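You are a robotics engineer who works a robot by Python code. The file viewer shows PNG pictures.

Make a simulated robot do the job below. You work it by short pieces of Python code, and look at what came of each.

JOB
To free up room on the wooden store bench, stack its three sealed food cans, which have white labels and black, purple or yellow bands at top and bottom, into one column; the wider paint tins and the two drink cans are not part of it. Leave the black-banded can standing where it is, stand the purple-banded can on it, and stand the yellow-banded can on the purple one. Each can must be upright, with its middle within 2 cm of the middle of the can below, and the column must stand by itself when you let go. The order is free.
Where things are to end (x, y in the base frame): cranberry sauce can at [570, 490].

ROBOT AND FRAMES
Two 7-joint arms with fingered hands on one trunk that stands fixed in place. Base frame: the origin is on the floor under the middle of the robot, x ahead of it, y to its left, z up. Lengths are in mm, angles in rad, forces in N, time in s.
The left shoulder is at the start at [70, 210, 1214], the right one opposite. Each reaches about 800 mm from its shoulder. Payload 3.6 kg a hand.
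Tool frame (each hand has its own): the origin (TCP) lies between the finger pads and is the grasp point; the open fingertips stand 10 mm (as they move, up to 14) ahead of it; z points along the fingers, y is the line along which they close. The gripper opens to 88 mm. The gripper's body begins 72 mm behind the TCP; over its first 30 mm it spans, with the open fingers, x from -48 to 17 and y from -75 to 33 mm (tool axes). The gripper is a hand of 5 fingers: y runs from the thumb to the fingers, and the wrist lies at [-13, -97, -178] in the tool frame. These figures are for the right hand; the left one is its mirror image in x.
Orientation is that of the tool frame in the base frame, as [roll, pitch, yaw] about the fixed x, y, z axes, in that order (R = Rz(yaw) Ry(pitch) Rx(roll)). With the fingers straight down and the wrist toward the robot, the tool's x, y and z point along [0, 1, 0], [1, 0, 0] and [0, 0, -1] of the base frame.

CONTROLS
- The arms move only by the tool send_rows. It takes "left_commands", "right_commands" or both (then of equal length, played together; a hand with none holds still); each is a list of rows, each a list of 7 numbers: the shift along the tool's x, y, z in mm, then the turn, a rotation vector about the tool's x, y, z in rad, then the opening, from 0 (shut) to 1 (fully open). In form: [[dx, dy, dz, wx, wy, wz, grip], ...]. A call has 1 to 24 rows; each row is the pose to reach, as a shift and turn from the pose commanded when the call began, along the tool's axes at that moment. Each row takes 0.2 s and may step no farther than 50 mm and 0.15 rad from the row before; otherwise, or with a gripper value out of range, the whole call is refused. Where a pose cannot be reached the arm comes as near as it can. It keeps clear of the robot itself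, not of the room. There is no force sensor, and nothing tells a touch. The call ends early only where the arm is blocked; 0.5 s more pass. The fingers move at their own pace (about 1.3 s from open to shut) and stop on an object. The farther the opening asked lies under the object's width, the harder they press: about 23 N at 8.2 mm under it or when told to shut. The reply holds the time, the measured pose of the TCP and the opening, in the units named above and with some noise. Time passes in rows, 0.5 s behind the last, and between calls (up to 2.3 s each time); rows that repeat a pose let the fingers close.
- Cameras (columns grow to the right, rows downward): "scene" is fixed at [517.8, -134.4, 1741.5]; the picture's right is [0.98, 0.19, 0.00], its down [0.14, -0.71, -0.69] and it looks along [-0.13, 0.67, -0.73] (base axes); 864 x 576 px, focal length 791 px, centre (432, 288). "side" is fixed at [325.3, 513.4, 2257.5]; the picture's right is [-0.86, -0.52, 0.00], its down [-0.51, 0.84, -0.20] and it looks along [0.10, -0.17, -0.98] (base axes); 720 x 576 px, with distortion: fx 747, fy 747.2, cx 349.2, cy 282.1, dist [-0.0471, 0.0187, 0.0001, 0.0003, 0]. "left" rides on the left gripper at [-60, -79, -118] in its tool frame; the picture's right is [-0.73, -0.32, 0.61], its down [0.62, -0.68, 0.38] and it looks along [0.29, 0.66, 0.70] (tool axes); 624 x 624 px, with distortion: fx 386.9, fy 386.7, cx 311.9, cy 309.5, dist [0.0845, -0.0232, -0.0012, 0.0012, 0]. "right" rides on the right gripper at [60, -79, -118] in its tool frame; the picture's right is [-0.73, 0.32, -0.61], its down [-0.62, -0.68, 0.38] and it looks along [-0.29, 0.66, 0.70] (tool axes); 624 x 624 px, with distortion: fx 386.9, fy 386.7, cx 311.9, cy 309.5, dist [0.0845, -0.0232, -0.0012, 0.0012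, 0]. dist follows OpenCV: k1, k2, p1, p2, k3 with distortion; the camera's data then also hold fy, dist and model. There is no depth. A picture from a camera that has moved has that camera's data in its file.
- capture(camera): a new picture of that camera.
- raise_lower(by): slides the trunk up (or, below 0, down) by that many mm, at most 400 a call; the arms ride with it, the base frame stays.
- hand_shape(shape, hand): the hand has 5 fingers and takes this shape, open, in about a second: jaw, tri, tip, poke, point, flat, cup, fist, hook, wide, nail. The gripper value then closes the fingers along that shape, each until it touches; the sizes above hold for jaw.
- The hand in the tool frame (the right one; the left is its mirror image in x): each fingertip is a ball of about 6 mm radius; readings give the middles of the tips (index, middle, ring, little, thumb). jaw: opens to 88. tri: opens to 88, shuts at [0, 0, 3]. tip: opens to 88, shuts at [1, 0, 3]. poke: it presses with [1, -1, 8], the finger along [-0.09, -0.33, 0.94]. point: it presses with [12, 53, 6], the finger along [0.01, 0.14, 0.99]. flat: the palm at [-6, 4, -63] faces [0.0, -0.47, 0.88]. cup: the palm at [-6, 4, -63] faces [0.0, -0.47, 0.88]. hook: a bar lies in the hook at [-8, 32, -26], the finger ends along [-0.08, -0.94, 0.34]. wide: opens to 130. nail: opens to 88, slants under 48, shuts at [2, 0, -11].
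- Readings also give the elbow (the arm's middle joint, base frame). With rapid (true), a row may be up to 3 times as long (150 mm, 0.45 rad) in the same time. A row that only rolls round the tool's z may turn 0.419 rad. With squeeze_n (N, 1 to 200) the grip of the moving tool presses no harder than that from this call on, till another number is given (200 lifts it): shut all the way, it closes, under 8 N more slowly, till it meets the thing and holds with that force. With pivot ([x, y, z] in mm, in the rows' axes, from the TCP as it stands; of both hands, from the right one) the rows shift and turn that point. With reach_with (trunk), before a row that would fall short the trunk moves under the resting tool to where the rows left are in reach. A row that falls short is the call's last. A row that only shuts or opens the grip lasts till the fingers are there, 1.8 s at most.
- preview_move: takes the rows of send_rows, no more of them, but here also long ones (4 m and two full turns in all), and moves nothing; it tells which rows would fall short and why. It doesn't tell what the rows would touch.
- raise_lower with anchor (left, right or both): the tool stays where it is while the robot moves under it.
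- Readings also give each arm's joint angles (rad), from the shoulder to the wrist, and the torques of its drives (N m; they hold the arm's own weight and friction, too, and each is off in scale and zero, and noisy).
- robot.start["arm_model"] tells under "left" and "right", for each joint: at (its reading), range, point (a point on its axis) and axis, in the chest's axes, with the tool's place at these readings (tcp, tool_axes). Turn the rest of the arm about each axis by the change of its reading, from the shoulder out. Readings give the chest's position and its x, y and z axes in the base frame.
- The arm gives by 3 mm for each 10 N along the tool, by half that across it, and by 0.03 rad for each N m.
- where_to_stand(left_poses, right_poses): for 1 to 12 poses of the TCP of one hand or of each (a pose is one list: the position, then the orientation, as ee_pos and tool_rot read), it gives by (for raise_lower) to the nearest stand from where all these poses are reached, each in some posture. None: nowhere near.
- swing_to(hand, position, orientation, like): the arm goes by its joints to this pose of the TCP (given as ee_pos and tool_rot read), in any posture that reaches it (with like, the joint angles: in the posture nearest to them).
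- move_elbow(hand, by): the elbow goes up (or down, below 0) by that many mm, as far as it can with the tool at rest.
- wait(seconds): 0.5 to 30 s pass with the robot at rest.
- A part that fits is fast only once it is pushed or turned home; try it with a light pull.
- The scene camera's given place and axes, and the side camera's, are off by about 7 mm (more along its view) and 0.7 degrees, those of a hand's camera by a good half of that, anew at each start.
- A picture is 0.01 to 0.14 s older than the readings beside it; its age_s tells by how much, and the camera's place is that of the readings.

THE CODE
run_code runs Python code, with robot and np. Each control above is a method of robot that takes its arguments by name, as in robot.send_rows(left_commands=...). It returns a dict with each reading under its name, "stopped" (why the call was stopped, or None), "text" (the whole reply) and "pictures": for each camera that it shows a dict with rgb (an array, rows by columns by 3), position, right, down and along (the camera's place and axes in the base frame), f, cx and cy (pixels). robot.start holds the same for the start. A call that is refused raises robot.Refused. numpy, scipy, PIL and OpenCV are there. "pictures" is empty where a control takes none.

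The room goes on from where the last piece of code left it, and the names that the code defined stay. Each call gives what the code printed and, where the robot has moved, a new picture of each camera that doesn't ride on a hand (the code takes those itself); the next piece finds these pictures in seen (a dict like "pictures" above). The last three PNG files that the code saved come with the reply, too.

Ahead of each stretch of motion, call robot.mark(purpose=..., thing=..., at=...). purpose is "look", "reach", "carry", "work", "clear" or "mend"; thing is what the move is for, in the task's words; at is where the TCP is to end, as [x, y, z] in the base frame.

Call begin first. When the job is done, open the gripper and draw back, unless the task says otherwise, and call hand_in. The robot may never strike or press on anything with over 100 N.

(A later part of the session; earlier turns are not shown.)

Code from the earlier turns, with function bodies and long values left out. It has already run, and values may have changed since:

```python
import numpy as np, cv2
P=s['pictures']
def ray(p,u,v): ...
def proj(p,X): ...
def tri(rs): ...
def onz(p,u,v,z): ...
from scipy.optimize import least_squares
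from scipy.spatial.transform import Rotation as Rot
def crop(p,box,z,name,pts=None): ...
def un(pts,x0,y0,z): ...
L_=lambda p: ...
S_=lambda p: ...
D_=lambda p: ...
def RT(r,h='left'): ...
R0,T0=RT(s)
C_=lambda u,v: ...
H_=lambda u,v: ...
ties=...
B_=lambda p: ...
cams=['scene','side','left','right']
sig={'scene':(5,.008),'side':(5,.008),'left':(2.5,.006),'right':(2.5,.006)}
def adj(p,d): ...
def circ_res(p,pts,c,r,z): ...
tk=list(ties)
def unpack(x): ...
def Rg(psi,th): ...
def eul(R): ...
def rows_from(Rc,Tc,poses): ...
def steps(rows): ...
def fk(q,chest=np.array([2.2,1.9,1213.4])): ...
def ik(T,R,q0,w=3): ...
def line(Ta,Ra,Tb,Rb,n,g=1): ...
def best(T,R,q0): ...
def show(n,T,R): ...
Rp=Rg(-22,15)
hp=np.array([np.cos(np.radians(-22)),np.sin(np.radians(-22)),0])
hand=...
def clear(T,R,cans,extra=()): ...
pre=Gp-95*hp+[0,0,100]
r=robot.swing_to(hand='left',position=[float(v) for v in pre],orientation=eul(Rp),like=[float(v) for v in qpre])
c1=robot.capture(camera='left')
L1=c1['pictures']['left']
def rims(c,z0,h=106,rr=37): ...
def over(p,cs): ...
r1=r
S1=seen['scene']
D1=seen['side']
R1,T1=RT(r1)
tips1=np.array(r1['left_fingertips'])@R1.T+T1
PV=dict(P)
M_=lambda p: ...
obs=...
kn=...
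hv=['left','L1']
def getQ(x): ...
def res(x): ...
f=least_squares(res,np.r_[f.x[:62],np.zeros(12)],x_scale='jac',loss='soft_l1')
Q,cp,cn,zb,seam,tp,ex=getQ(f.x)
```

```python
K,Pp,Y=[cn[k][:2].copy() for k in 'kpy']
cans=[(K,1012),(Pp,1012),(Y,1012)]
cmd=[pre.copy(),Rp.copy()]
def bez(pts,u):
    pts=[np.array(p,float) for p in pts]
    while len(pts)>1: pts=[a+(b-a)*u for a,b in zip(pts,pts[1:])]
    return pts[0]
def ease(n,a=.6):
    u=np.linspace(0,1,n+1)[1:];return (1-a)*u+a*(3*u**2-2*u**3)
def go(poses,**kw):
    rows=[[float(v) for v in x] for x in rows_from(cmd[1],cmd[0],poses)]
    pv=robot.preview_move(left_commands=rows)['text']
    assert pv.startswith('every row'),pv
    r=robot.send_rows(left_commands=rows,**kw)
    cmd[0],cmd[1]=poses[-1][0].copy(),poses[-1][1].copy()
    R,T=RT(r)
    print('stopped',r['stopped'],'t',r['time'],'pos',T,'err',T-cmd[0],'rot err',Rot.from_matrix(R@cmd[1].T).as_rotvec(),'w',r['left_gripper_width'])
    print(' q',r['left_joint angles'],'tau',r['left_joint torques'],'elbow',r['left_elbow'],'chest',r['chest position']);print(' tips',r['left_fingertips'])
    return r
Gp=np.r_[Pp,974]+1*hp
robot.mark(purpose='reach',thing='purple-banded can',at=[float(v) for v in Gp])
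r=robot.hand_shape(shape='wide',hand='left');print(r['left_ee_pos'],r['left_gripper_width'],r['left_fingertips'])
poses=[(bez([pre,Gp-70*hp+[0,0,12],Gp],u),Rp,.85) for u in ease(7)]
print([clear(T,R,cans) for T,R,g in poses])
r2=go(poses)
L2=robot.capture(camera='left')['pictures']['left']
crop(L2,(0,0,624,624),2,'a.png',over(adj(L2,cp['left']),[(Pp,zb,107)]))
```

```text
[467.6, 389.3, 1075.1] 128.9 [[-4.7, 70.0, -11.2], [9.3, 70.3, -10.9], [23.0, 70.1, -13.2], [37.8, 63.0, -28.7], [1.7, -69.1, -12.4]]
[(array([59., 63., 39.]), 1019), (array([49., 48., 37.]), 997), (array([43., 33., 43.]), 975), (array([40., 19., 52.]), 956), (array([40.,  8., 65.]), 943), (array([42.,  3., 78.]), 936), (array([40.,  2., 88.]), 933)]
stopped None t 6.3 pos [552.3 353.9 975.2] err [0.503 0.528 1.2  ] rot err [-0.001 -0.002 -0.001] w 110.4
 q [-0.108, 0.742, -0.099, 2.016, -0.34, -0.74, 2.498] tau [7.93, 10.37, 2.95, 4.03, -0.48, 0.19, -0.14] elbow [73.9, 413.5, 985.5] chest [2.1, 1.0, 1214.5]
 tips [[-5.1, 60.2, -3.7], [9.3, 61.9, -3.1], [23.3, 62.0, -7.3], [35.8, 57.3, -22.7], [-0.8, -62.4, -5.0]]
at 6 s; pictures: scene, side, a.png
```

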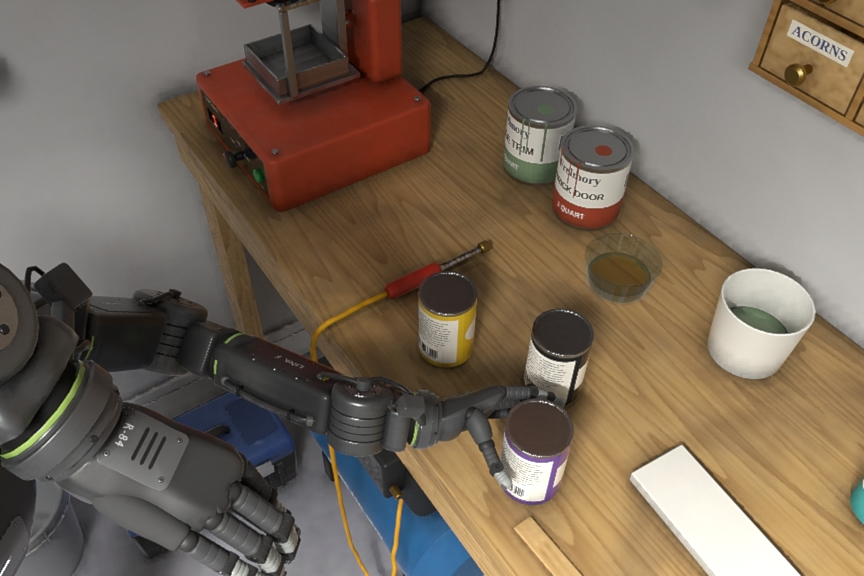

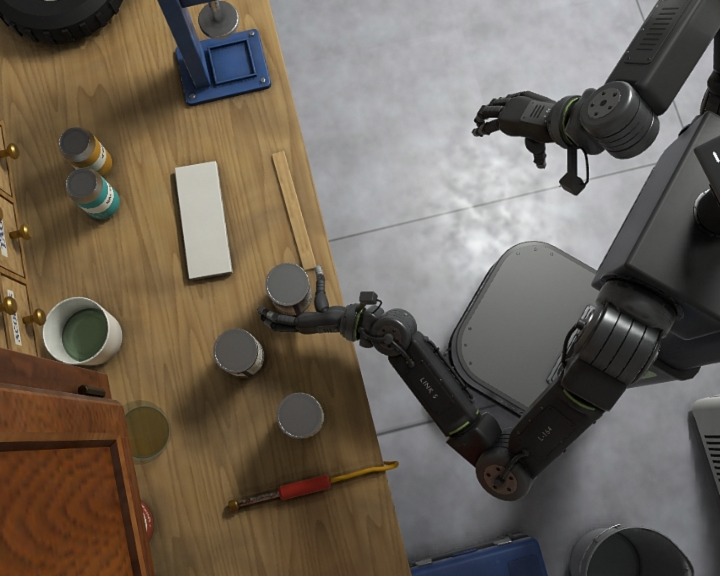

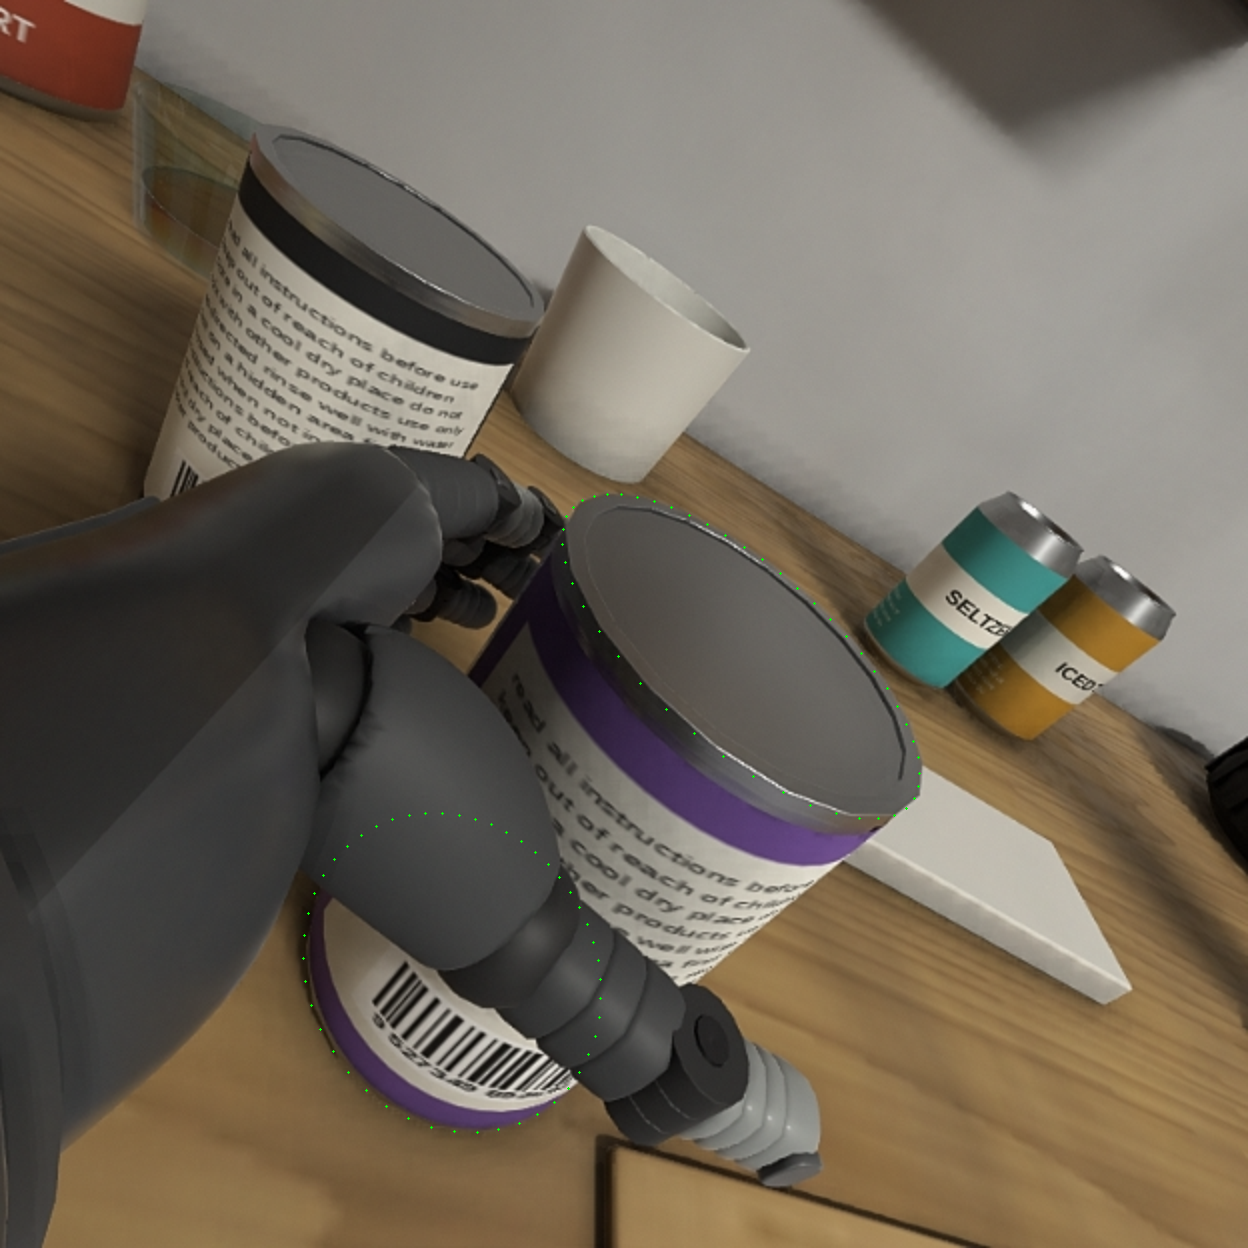

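```python
r3=go([(Gp,Rp,0.)])
L3=robot.capture(camera='left')['pictures']['left']
crop(L3,(0,0,624,624),2,'a.png',over(adj(L3,cp['left']),[(Pp,zb,107),(K,zb,106)]))
```

```text
stopped None t 8.9 pos [552.  353.7 975.3] err [0.203 0.328 1.3  ] rot err [ 0.001 -0.    -0.002] w 70.1
 q [-0.11, 0.744, -0.099, 2.018, -0.34, -0.74, 2.496] tau [7.48, 10.42, 3.34, 3.46, -0.46, -0.03, -0.01] elbow [73.9, 413.5, 985.5] chest [1.3, 0.6, 1214.5]
 tips [[-5.0, 37.2, 3.6], [8.8, 39.1, 2.5], [23.0, 38.5, 0.1], [35.8, 35.8, -10.8], [-0.7, -41.6, 2.7]]
at 9 s; pictures: scene, side, a.png
```

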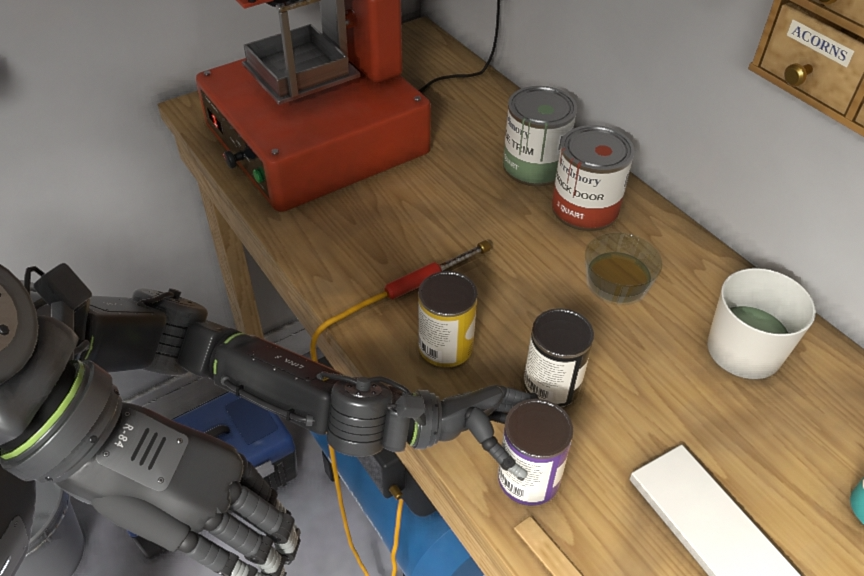

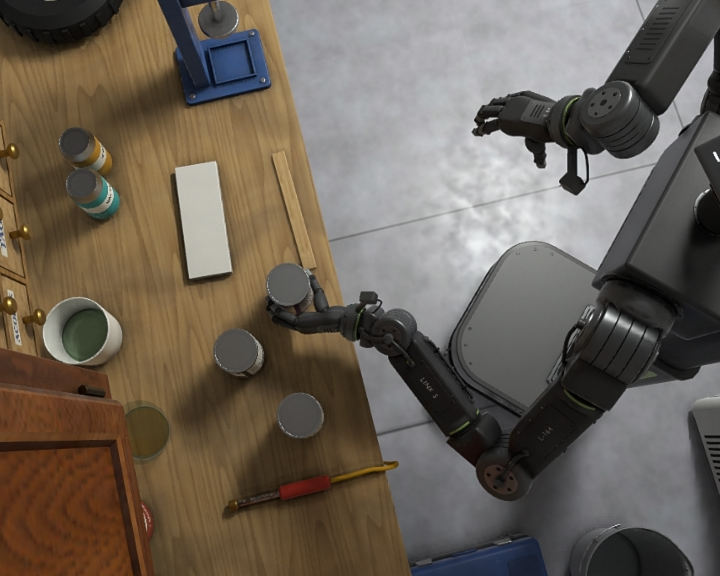

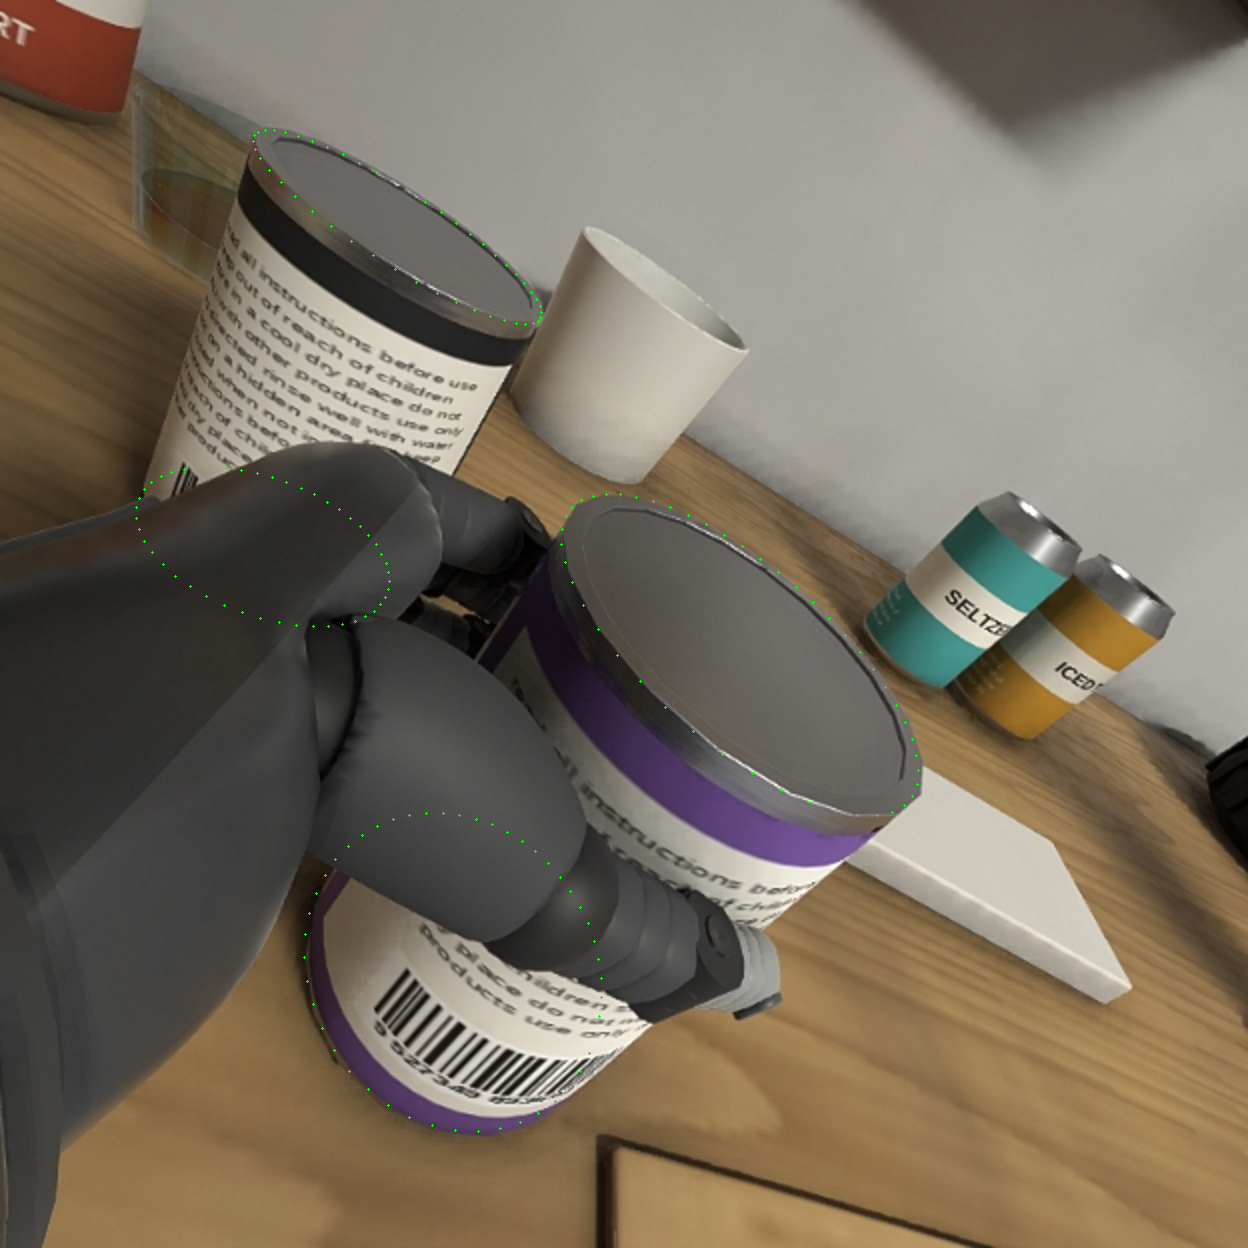

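```python
def resample(fn,n,a=.6):
    us=np.linspace(0,1,400);X=np.array([fn(u) for u in us]);sl=np.r_[0,np.cumsum(np.linalg.norm(np.diff(X,axis=0),axis=1))]
    return [np.interp(e*sl[-1],sl,us) for e in ease(n,a)]
offp=Gp-np.r_[Pp,zb]
Hp=np.r_[K,zb+106+16]+offp
cps=[Gp,Gp+[0,0,110],Gp+[0,0,165],Hp+[0,-25,35],Hp]
fn=lambda u:bez(cps,u)
poses=[(fn(u),Rp,0.) for u in resample(fn,11,.75)]
for T,R,g in poses:
    b=T-offp;print(b.round(),'gap xy',round(np.linalg.norm(b[:2]-K)-74),'gap z',round(b[2]-zb-106),clear(T,R,[cans[0],cans[2]]))
robot.mark(purpose='carry',thing='purple-banded can',at=[float(v) for v in Hp-[0,0,16]])
r4=go(poses)
L4=robot.capture(camera='left')['pictures']['left']
b=np.array(r4['left_ee_pos'])-(np.array(r3['left_ee_pos'])-np.r_[Pp,zb]);print(b)
cs=[(b[:2],b[2],107),(K,zb,106)]
crop(L4,(0,0,624,624),2,'a.png',over(adj(L4,cp['left']),cs))
crop(seen['scene'],(470,200,650,420),5,'b.png',over(Q['scene'],cs))
```

```text
[551. 354. 916.] gap xy 68 gap z -96 (array([40., 88.]), 944)
[551. 354. 935.] gap xy 68 gap z -77 (array([40., 88.]), 962)
[551. 355. 959.] gap xy 67 gap z -53 (array([39., 87.]), 987)
[551. 358. 988.] gap xy 64 gap z -24 (array([38., 86.]), 1015)
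[ 553.  368. 1018.] gap xy 53 gap z 6 (array([48., 88.]), 1045)
[ 555.  390. 1041.] gap xy 31 gap z 29 (array([59., 90.]), 1069)
[ 559.  419. 1051.] gap xy 2 gap z 39 (array([67., 87.]), 1079)
[ 562.  448. 1050.] gap xy -27 gap z 39 (array([66., 82.]), 1078)
[ 564.  472. 1044.] gap xy -51 gap z 32 (array([60., 72.]), 1072)
[ 566.  488. 1035.] gap xy -67 gap z 23 (array([51., 62.]), 1063)
[ 566.  495. 1028.] gap xy -74 gap z 16 (array([46., 54.]), 1055)
stopped None t 11.6 pos [ 567.4  494.7 1096.4] err [0.525 0.124 0.4  ] rot err [-0.001 -0.002 -0.001] w 69.5
 q [-0.176, 1.154, 0.246, 1.873, 0.293, -0.586, 2.318] tau [10.63, 16.73, 6.22, 2.91, -0.74, 0.93, 0.03] elbow [79.8, 496.2, 1094.7] chest [3.7, 2.8, 1214.4]
 tips [[-3.9, 39.1, 2.2], [8.3, 40.2, 2.8], [23.7, 39.1, -0.6], [37.2, 36.1, -9.8], [0.2, -40.3, 3.4]]
[ 566.27   494.747 1026.775]
at 12 s; pictures: scene, side, a.png, b.png
```

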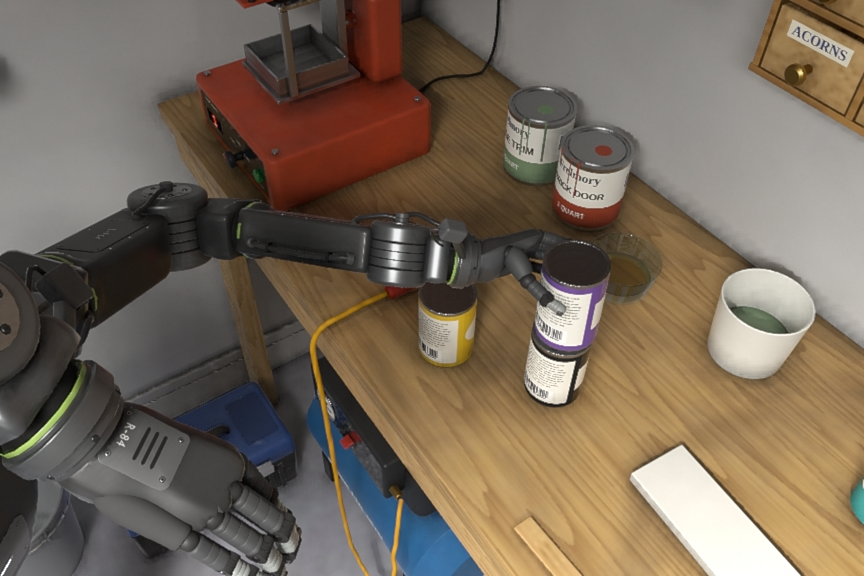

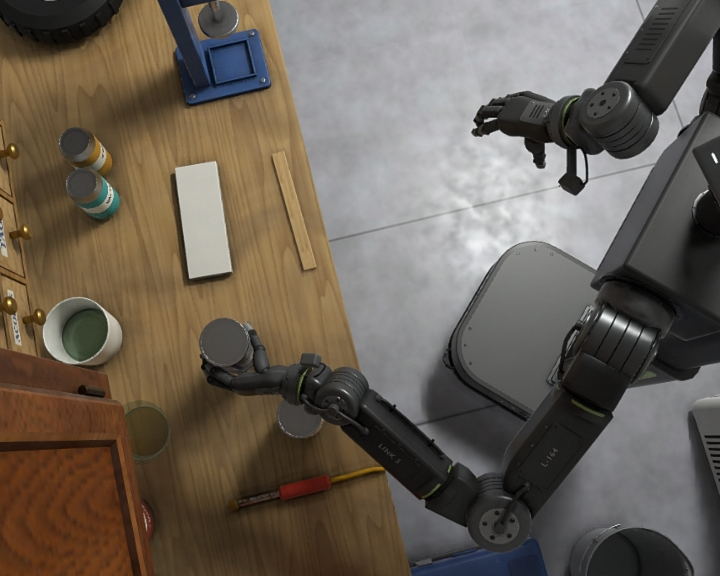

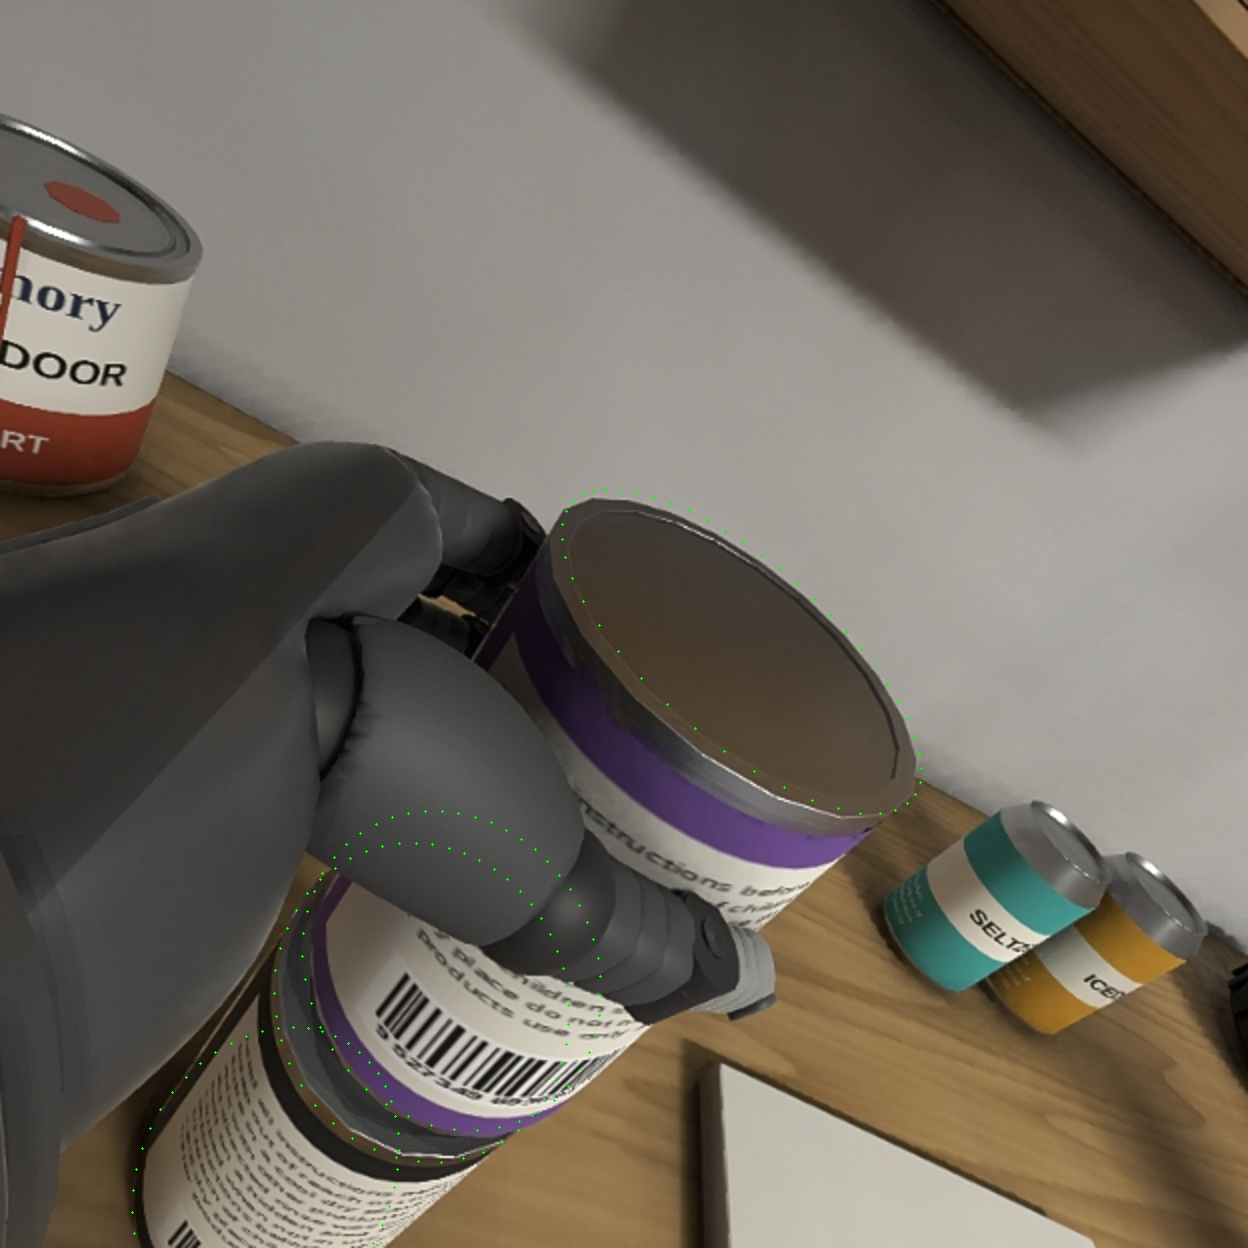

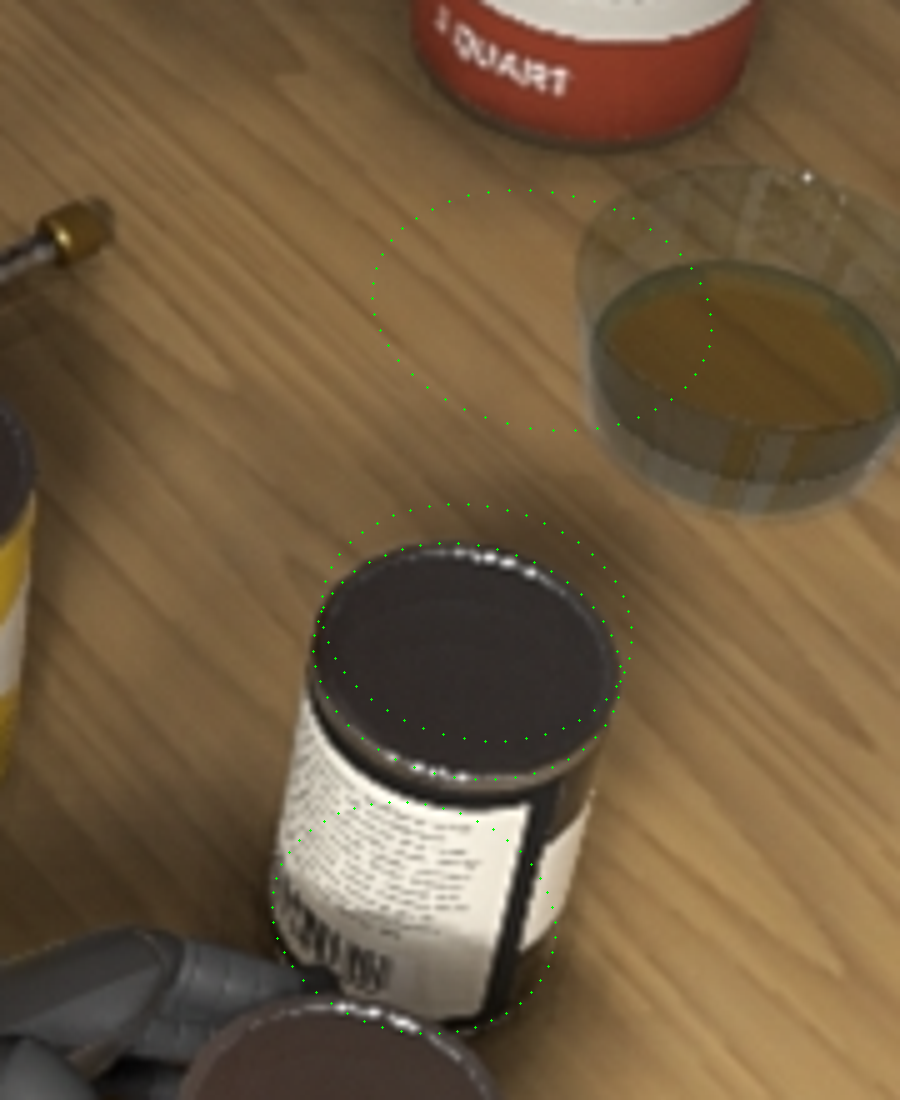

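```python
robot.mark(purpose='carry',thing='purple-banded can',at=[float(v) for v in Hp-[0,0,16.5]])
r5=go([(Hp-[0,0,d],Rp,0.) for d in (6,11.5,15,16.5)])
L5=robot.capture(camera='left')['pictures']['left'];S5=robot.capture(camera='scene')['pictures']['scene']
cs=[(K,zb+106,107),(K,zb,106)]
crop(L5,(0,200,500,624),3,'a.png')
crop(S5,(470,200,650,420),5,'b.png',over(Q['scene'],cs))
```

```text
stopped None t 12.8 pos [ 566.8  494.1 1083.2] err [-0.075 -0.476  3.7  ] rot err [ 0.005 -0.01  -0.004] w 68.6
 q [-0.171, 1.129, 0.22, 1.854, 0.246, -0.559, 2.332] tau [3.1, 12.55, 1.9, 0.0, 0.26, -0.57, -0.16] elbow [77.2, 488.8, 1086.7] chest [1.2, 1.8, 1214.2]
 tips [[-6.7, 37.5, 2.6], [7.6, 38.6, 2.8], [21.8, 38.9, -0.4], [37.0, 35.1, -9.5], [-1.5, -40.9, 2.4]]
at 13 s; pictures: scene, side, a.png, b.png
```

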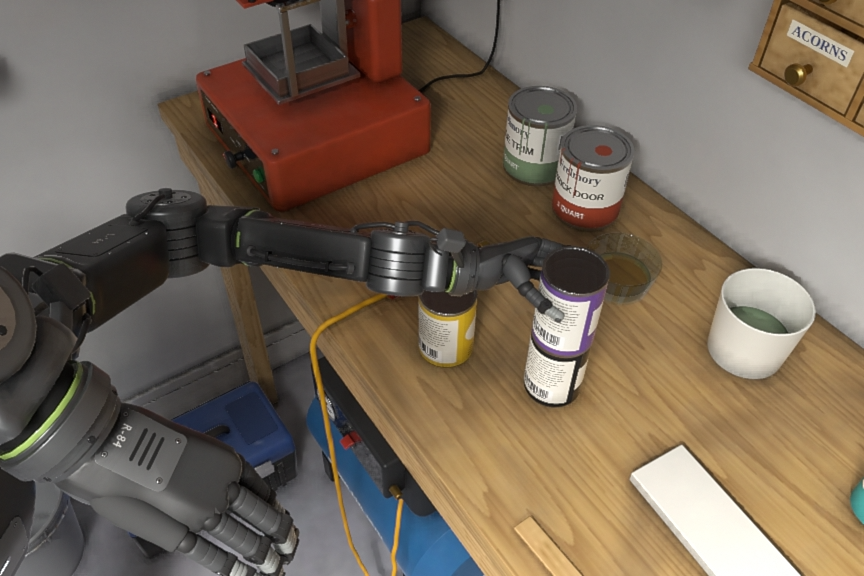

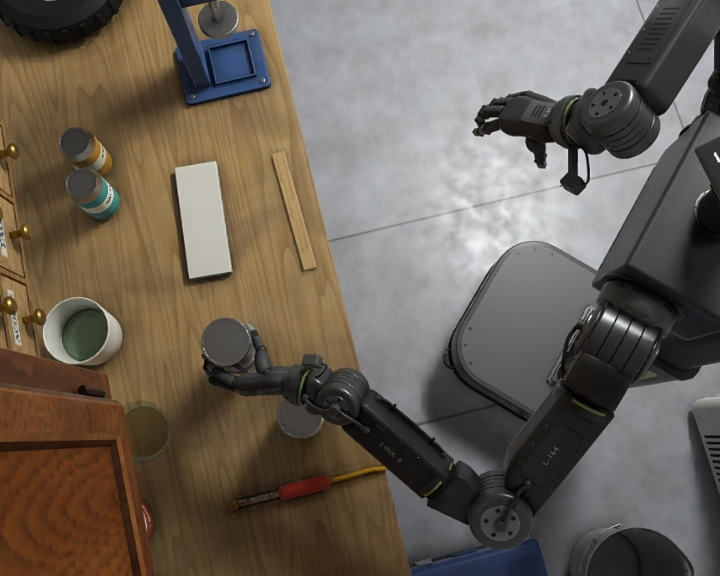

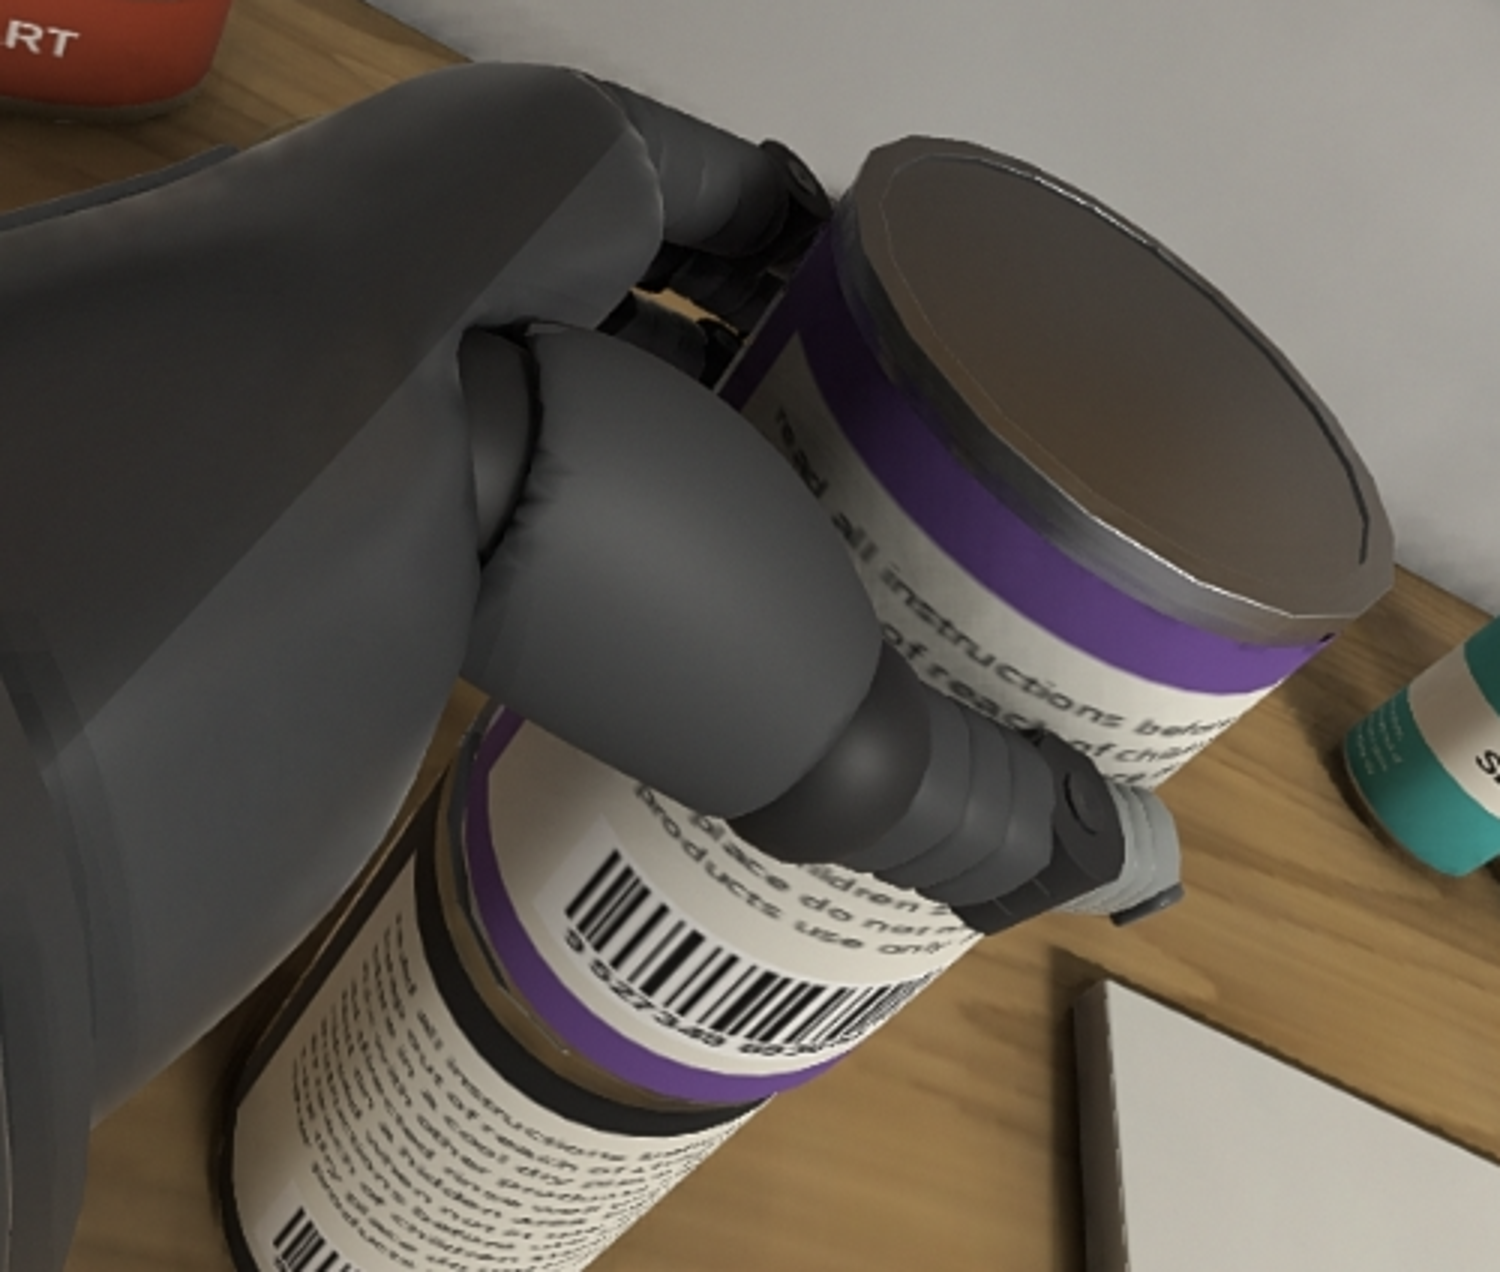

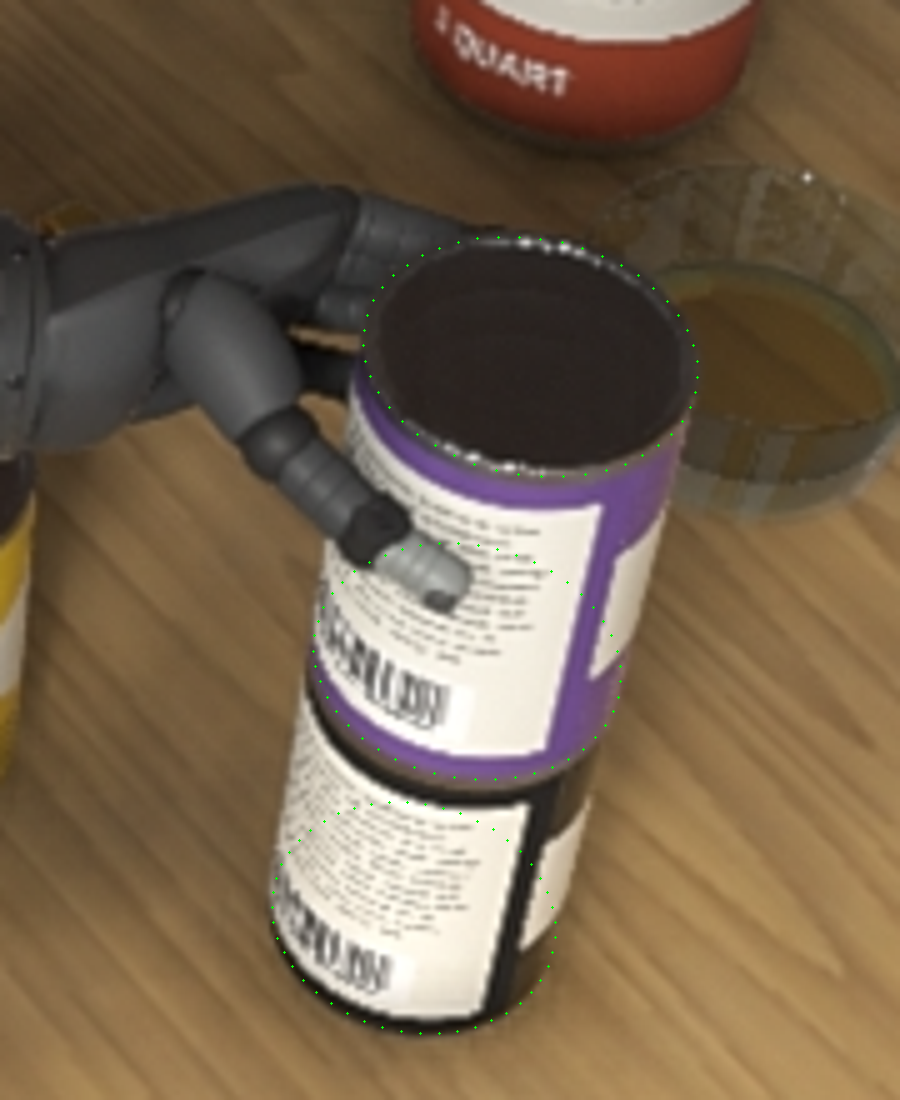

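```python
A=cmd[0].copy()
Gy=np.r_[Y,974]+1*hp
back=np.r_[Y,1082]-12*hp
cps=[A,A-90*hp+[0,0,8],np.r_[Y,1108]-45*hp,np.r_[Y,1075]-55*hp,np.r_[Y,990]-32*hp,Gy]
fn=lambda u:bez(cps,u)
poses=[(fn(u),Rp,.85) for u in resample(fn,12,.7)]
hand_j=hand.copy()
hand=np.array([[-5,60,-4],[9,62,-3],[23,62,-7],[36,57,-23],[0,-62,-5],[0,-52,-35],[0,-42,-65],[38,23,-72],[38,-30,-100],[36,4,-73],[-17,23,-72],[38,42,-45],[-6,48,-35],[-60,-79,-118]],float)
for T,R,g in poses: print(T.round(),clear(T,R,[(K,1121),(Y,1013)]))
print(steps(rows_from(cmd[1],cmd[0],poses)))
print(robot.preview_move(left_commands=[[float(v) for v in x] for x in rows_from(cmd[1],cmd[0],poses+line(Gy,Rp,Gy+[0,0,200],Rp,4)+line(Gy+[0,0,200],Rp,np.r_[K,1200],Rp,3)+line(np.r_[K,1200],Rp,np.r_[K,1220]-140*hp,Rp,3))])['text'])
```

```text
[ 556.  499. 1081.] (array([14., 45.]), 1042)
[ 539.  505. 1082.] (array([20., 45.]), 1044)
[ 517.  512. 1085.] (array([32., 45.]), 1046)
[ 490.  520. 1087.] (array([52., 46.]), 1048)
[ 460.  528. 1088.] (array([77., 45.]), 1050)
[ 429.  535. 1085.] (array([105.,  45.]), 1047)
[ 400.  541. 1072.] (array([131.,  43.]), 1033)
[ 388.  543. 1045.] (array([142.,  32.]), 1006)
[ 391.  540. 1017.] (array([138.,  22.]), 978)
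[400. 537. 995.] (array([129.,  17.]), 956)
[410. 532. 981.] (array([118.,  14.]), 942)
[419. 529. 974.] (array([109.,  10.]), 935)
[(11.2, 0.0), (18.3, 0.0), (23.9, 0.0), (28.1, 0.0), (30.9, 0.0), (32.3, 0.0), (32.0, 0.0), (30.2, 0.0), (28.0, 0.0), (23.9, 0.0), (18.2, 0.0), (11.2, 0.0)]
every row is in reach
left fingertips at the last pose, as now bent (base frame): [[455.0, 581.0, 1225.0], [452.0, 583.0, 1212.0], [446.0, 586.0, 1199.0], [431.0, 587.0, 1187.0], [424.0, 508.0, 1221.0]]
at 13 s; pictures: scene, side
```

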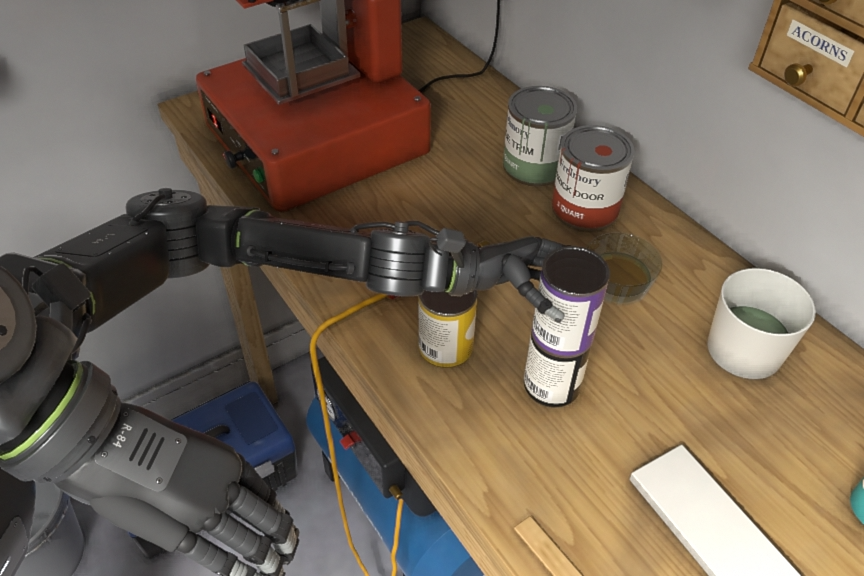

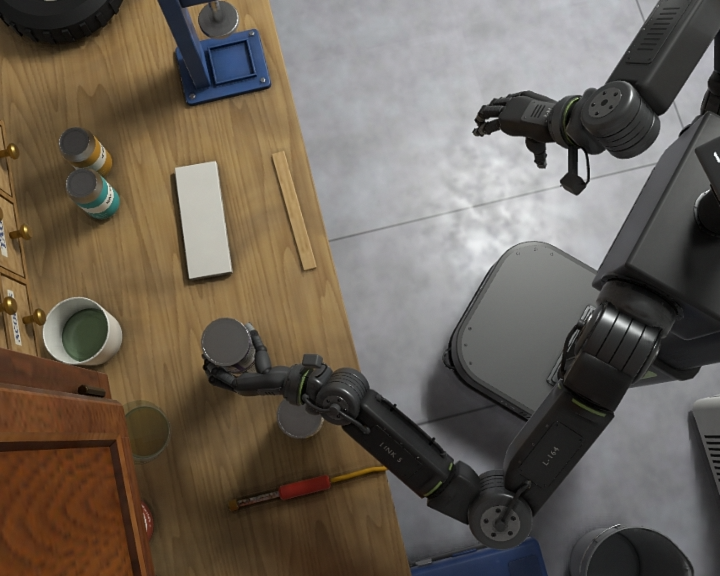

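```python
robot.mark(purpose='clear',thing='purple-banded can',at=[float(v) for v in A])
r6=go([(A,Rp,.85)])
assert r6['left_gripper_width']>100
robot.mark(purpose='reach',thing='yellow-banded can',at=[float(v) for v in Gy])
r7=go(poses)
L7=robot.capture(camera='left')['pictures']['left'];S7=robot.capture(camera='scene')['pictures']['scene']
cs=[(K,zb+107,107),(K,zb,107),(Y,zb,107)]
crop(L7,(0,0,624,624),2,'a.png',over(adj(L7,cp['left']),cs))
crop(S7,(380,200,650,420),4,'b.png',over(Q['scene'],cs))
```

```text
stopped None t 14.2 pos [ 567.1  494.  1080. ] err [ 0.225 -0.576  0.5  ] rot err [-0.001 -0.003 -0.002] w 109.5
 q [-0.173, 1.127, 0.218, 1.854, 0.248, -0.56, 2.335] tau [7.73, 15.17, 4.51, 2.39, -0.4, 0.36, -0.09] elbow [76.8, 488.6, 1083.9] chest [1.9, 2.7, 1213.0]
 tips [[-4.2, 60.3, -4.4], [9.2, 60.4, -2.9], [22.1, 60.9, -6.6], [36.0, 58.2, -22.8], [0.2, -60.6, -4.2]]
stopped None t 17.1 pos [419.3 528.9 973.8] err [ 0.675 -0.111 -0.2  ] rot err [-0.001 -0.001 -0.001] w 110.6
 q [-0.717, 0.689, 0.653, 1.932, 0.59, -0.204, 1.723] tau [0.81, 11.04, 3.64, 3.28, -0.04, 0.5, -0.08] elbow [-63.2, 418.0, 1027.6] chest [2.1, 1.5, 1214.3]
 tips [[-4.2, 60.3, -4.4], [9.2, 60.4, -2.9], [22.5, 61.4, -6.1], [37.0, 59.1, -24.5], [0.2, -60.6, -4.2]]
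at 17 s; pictures: scene, side, a.png, b.png
```

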